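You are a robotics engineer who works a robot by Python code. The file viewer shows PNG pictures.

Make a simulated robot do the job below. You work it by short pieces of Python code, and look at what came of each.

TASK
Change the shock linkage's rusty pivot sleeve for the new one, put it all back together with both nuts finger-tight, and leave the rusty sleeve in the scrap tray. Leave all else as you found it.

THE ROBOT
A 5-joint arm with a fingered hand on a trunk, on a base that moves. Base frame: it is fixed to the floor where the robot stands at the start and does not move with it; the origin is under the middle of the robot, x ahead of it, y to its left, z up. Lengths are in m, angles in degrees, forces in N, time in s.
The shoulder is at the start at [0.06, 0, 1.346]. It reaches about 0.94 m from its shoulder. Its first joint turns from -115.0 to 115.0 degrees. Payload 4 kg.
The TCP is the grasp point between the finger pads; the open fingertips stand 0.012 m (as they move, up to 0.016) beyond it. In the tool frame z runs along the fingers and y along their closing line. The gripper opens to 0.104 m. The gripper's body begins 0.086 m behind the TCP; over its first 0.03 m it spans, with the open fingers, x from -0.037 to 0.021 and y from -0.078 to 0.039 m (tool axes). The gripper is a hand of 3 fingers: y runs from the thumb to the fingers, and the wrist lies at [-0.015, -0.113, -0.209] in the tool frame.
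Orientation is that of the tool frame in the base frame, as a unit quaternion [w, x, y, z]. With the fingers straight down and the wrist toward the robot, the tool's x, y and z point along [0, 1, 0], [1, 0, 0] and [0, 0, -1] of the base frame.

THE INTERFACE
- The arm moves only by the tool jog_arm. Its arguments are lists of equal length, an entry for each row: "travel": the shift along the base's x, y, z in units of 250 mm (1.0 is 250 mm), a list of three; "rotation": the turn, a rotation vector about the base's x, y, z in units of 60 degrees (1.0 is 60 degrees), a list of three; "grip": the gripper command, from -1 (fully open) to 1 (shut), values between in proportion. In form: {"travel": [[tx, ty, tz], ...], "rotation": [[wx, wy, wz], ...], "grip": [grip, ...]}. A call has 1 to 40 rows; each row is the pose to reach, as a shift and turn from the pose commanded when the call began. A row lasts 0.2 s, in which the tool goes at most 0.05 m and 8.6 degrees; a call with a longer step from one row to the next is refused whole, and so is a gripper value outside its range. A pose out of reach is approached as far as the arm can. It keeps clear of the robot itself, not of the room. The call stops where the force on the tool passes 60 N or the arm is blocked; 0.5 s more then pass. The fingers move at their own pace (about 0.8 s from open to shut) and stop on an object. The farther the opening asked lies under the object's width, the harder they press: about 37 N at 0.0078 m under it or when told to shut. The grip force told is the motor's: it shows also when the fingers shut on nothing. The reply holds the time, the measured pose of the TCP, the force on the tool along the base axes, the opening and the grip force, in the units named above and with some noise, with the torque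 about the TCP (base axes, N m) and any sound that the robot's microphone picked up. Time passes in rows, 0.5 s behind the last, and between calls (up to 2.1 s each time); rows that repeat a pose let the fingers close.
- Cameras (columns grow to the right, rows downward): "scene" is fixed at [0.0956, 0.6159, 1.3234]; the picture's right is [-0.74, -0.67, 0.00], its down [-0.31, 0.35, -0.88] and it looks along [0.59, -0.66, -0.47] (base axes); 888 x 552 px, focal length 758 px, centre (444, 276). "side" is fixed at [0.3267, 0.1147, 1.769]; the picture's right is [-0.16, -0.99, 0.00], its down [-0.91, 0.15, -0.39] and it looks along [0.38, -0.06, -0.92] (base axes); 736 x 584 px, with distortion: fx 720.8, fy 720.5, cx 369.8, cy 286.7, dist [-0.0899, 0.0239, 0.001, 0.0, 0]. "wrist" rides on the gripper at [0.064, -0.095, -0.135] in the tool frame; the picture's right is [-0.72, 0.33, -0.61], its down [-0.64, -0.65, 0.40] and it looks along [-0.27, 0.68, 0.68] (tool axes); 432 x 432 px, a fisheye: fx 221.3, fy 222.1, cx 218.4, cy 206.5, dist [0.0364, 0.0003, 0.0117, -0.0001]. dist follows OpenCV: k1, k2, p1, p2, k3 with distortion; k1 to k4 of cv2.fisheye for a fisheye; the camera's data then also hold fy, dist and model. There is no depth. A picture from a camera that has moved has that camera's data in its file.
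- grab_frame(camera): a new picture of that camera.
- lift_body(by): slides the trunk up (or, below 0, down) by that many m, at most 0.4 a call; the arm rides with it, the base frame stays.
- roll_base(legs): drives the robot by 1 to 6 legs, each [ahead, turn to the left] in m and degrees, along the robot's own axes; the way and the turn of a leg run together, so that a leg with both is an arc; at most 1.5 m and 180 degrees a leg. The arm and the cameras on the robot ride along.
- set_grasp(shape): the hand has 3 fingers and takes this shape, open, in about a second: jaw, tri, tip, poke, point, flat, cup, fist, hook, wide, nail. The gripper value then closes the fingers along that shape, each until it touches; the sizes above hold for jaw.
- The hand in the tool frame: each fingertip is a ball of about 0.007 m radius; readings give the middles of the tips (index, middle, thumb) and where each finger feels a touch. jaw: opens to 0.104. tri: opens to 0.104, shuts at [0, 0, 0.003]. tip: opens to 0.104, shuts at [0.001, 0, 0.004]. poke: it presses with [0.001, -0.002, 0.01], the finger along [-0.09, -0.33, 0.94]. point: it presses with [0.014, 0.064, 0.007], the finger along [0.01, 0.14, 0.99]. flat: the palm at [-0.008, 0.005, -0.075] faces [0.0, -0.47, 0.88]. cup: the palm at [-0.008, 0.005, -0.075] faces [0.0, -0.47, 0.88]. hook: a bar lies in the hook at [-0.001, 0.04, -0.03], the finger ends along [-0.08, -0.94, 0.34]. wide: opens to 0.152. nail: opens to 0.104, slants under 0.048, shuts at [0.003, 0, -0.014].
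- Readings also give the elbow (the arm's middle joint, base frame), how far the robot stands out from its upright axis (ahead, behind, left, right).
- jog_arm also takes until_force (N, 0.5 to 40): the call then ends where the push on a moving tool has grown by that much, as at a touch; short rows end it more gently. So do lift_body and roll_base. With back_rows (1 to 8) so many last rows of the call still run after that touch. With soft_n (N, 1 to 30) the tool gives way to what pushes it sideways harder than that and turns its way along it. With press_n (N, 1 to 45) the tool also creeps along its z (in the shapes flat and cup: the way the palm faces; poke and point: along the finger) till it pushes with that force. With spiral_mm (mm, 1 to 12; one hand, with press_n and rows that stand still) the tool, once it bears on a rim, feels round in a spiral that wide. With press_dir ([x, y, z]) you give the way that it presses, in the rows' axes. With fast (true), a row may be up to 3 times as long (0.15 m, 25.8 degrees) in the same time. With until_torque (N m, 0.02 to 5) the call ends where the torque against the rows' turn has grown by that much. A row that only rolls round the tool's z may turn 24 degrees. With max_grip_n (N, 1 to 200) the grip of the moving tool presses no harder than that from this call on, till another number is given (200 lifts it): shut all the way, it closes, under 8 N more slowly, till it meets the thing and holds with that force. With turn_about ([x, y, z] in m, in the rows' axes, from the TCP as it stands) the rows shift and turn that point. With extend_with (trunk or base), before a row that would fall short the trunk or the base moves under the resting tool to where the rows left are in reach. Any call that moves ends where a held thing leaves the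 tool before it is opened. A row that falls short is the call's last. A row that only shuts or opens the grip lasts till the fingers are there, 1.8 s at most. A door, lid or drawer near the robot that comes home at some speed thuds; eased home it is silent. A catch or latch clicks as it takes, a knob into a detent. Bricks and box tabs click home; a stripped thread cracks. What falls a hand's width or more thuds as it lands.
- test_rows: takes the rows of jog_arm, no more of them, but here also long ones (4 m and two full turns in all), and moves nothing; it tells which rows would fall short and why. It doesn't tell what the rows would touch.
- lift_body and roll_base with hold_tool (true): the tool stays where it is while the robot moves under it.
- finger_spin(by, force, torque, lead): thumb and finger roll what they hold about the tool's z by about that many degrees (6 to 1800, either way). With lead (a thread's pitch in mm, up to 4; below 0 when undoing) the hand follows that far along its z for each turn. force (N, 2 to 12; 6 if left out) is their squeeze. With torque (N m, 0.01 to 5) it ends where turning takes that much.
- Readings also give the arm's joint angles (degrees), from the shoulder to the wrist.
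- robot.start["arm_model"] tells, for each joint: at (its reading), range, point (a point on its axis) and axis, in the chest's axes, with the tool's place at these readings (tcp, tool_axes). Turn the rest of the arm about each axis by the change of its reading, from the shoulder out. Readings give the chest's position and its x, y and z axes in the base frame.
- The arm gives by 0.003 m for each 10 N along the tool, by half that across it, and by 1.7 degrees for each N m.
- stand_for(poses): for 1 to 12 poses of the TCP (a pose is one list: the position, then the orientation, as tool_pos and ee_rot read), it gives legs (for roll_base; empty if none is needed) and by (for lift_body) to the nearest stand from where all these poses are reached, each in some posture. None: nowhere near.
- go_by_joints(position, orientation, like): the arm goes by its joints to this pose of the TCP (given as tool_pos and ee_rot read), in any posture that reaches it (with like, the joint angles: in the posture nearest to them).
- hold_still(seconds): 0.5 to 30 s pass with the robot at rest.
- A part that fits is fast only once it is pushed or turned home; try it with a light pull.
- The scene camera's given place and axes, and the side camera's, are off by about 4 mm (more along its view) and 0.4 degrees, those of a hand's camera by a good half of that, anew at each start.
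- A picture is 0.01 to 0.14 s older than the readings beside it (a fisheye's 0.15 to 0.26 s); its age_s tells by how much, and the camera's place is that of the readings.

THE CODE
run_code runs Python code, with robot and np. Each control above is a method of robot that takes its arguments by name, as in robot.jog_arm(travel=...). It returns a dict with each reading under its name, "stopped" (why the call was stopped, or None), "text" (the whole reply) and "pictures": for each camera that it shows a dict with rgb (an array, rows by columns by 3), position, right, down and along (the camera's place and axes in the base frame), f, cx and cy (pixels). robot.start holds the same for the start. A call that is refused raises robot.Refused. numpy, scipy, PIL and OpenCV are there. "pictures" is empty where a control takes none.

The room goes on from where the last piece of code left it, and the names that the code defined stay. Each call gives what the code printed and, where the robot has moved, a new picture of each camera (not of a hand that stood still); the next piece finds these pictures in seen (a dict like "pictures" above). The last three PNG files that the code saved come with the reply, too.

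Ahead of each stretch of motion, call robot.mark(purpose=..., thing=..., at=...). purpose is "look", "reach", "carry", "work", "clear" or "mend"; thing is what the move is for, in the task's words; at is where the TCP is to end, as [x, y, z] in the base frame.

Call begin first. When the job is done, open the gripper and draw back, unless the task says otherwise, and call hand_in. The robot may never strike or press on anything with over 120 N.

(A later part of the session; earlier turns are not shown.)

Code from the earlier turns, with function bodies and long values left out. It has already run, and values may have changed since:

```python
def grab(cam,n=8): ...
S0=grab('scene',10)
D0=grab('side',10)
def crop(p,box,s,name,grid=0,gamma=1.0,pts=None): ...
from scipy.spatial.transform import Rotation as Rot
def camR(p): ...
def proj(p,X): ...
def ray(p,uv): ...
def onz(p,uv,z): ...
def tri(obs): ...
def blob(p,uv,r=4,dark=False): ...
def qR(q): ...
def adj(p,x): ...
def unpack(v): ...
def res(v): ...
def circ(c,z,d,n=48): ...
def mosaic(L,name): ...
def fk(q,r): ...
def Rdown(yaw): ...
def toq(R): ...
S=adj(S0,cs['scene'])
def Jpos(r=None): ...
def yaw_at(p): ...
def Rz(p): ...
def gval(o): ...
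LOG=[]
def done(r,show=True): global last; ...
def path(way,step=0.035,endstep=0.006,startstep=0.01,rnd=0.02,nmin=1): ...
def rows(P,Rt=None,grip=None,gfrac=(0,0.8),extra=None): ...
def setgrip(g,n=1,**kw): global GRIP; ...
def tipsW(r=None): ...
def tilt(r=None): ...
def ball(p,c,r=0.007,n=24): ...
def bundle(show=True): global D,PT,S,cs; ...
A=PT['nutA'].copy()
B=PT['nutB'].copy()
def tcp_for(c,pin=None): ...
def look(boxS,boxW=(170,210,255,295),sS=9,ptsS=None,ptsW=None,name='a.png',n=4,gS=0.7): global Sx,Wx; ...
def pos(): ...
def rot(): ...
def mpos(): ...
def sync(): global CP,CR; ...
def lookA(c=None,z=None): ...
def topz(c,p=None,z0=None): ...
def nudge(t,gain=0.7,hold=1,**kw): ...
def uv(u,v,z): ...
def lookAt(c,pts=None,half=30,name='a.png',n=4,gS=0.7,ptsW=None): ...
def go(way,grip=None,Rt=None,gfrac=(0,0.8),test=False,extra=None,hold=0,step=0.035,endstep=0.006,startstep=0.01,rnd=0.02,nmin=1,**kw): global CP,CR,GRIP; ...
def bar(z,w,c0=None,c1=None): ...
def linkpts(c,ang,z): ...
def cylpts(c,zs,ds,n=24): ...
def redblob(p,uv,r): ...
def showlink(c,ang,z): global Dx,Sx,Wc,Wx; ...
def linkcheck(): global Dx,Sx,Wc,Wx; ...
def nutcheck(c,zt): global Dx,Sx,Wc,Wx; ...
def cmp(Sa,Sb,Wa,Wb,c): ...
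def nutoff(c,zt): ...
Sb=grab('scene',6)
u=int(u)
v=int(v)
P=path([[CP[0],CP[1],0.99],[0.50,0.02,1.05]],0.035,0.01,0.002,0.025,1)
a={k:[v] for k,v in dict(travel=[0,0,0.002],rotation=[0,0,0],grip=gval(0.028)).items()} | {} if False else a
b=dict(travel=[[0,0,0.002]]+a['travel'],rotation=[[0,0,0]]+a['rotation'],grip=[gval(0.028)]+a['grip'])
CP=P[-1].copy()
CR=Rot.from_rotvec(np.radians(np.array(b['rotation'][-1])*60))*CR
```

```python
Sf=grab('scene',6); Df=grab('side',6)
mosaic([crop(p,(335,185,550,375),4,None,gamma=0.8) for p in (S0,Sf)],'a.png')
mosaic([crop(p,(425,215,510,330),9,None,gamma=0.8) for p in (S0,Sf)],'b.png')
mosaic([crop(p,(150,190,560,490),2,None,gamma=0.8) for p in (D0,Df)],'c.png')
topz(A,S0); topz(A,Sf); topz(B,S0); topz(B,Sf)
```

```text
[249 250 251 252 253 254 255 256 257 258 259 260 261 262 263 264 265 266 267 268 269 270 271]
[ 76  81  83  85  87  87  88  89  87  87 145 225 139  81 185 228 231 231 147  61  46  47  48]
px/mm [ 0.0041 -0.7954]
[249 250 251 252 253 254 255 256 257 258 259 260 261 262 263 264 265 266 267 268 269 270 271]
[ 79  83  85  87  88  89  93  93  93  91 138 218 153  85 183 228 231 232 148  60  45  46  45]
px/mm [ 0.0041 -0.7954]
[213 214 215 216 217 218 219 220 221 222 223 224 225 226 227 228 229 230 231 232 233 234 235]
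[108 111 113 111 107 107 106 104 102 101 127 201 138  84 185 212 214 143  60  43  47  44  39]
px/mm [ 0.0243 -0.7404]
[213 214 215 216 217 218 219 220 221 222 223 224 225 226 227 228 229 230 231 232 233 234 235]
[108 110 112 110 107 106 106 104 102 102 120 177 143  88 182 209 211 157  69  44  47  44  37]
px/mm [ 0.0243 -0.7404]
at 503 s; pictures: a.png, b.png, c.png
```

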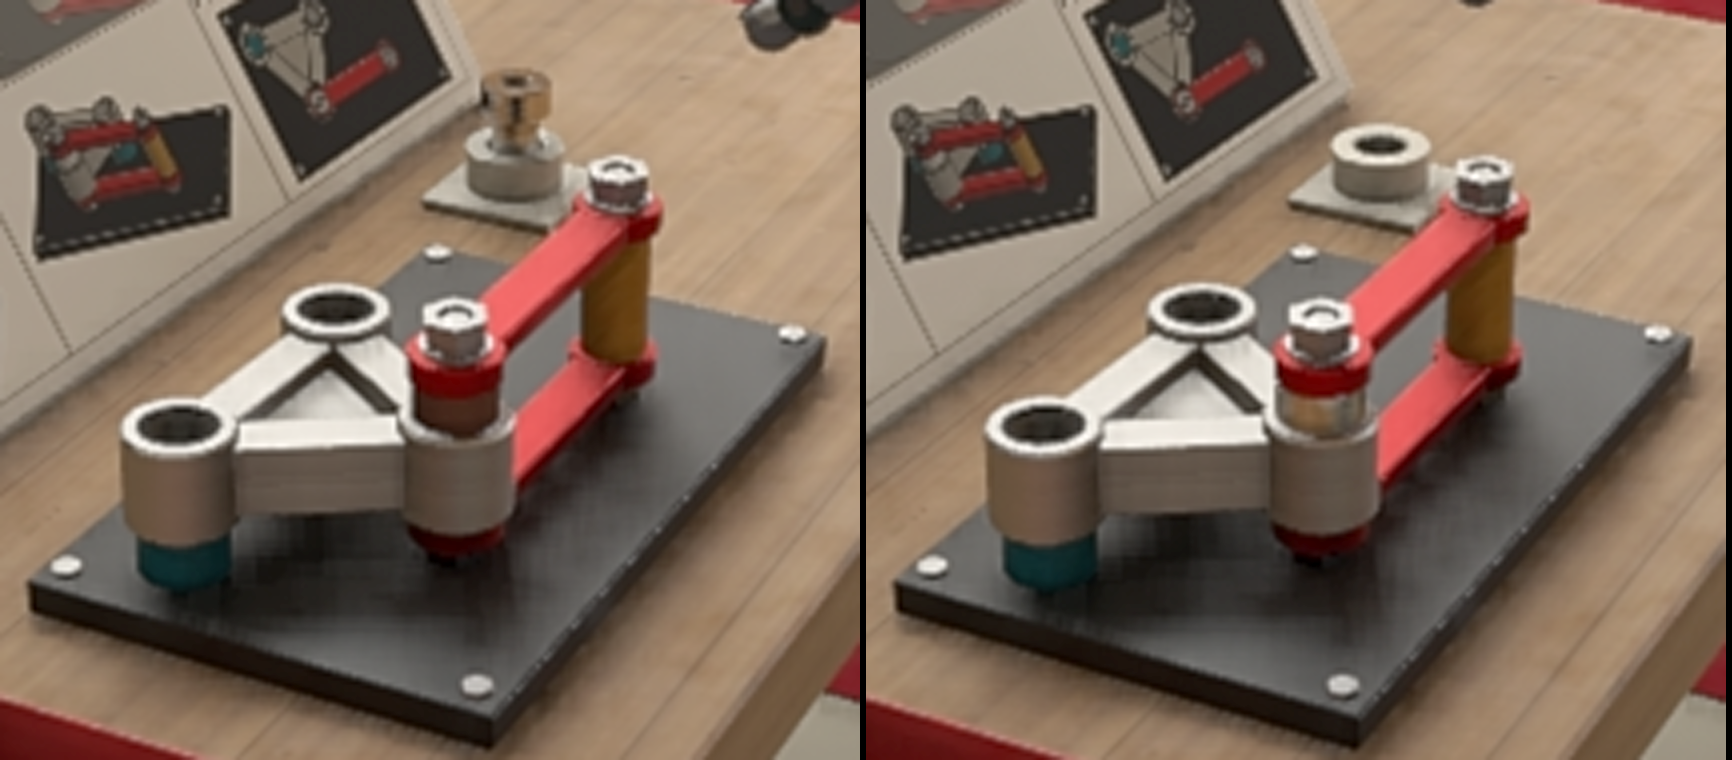

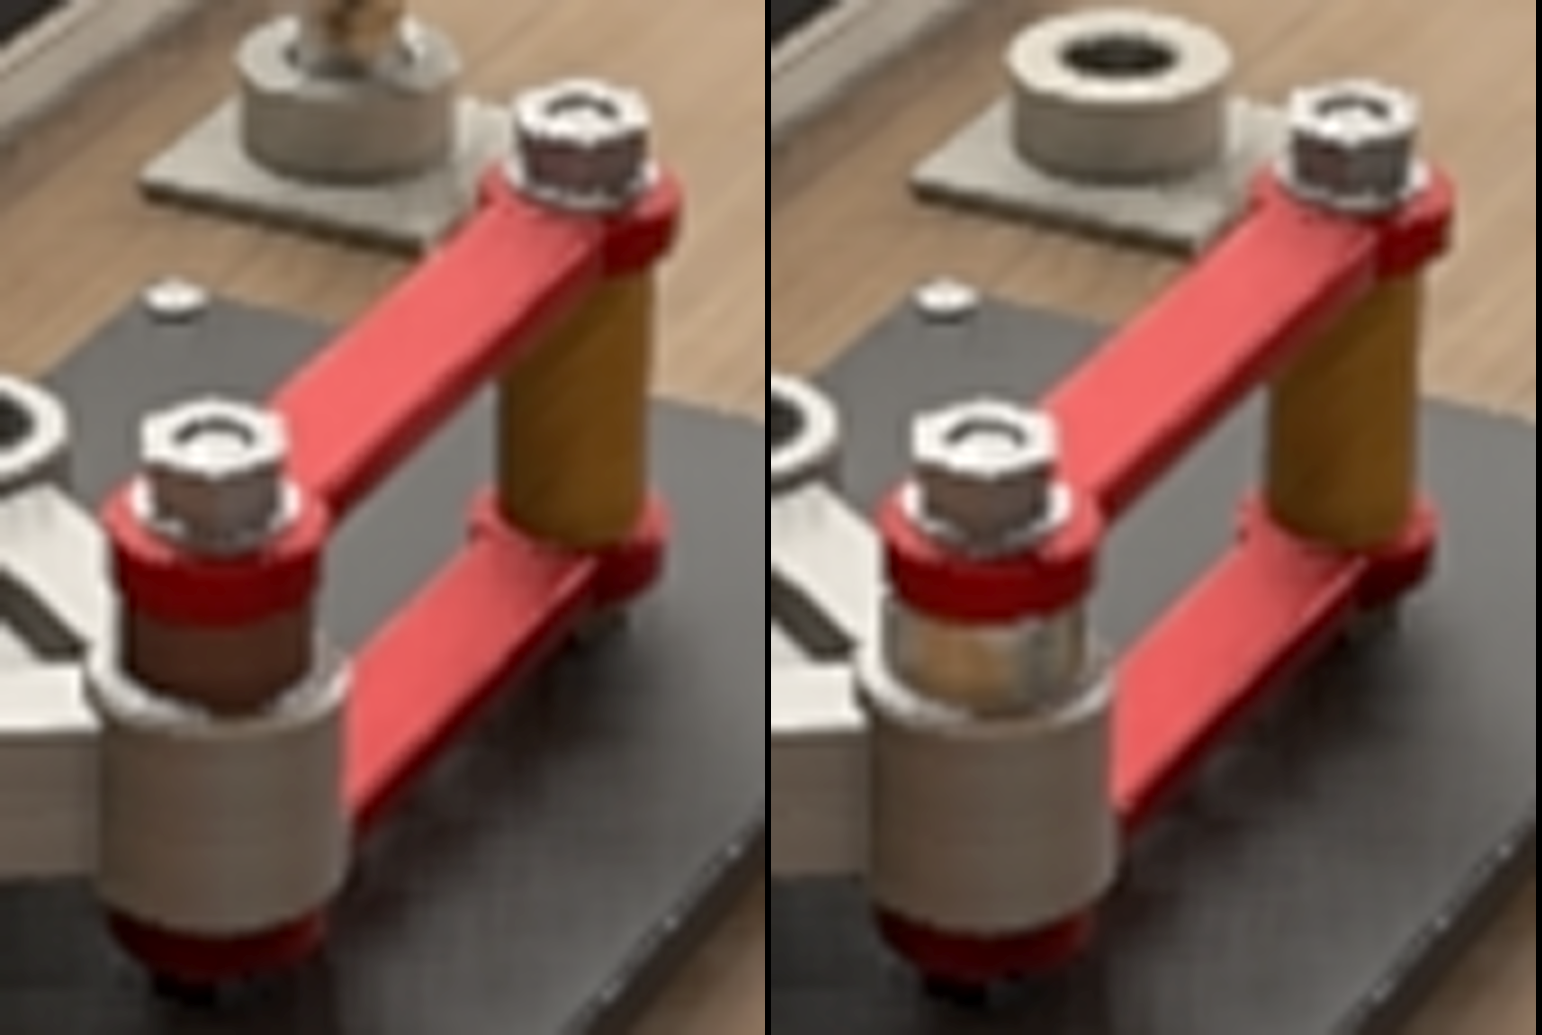

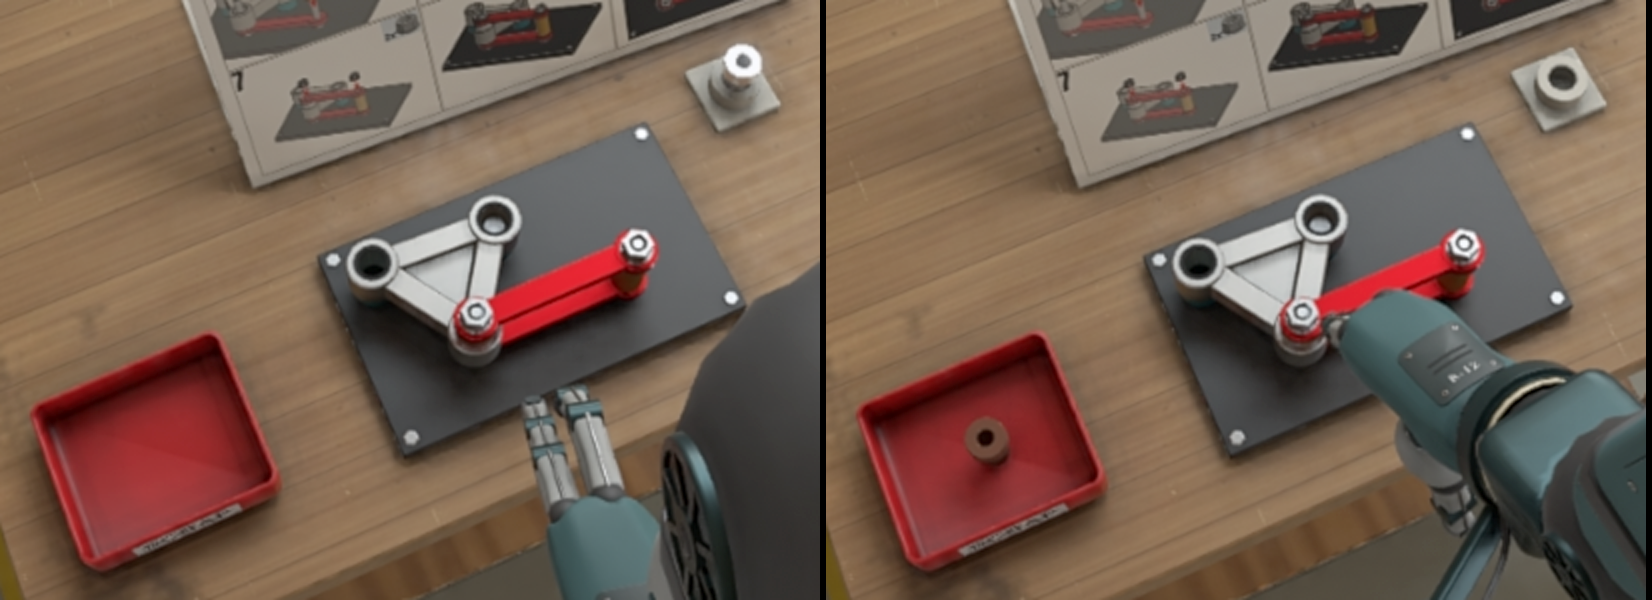

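Request:
hand_in()

```text
Handed in.
```

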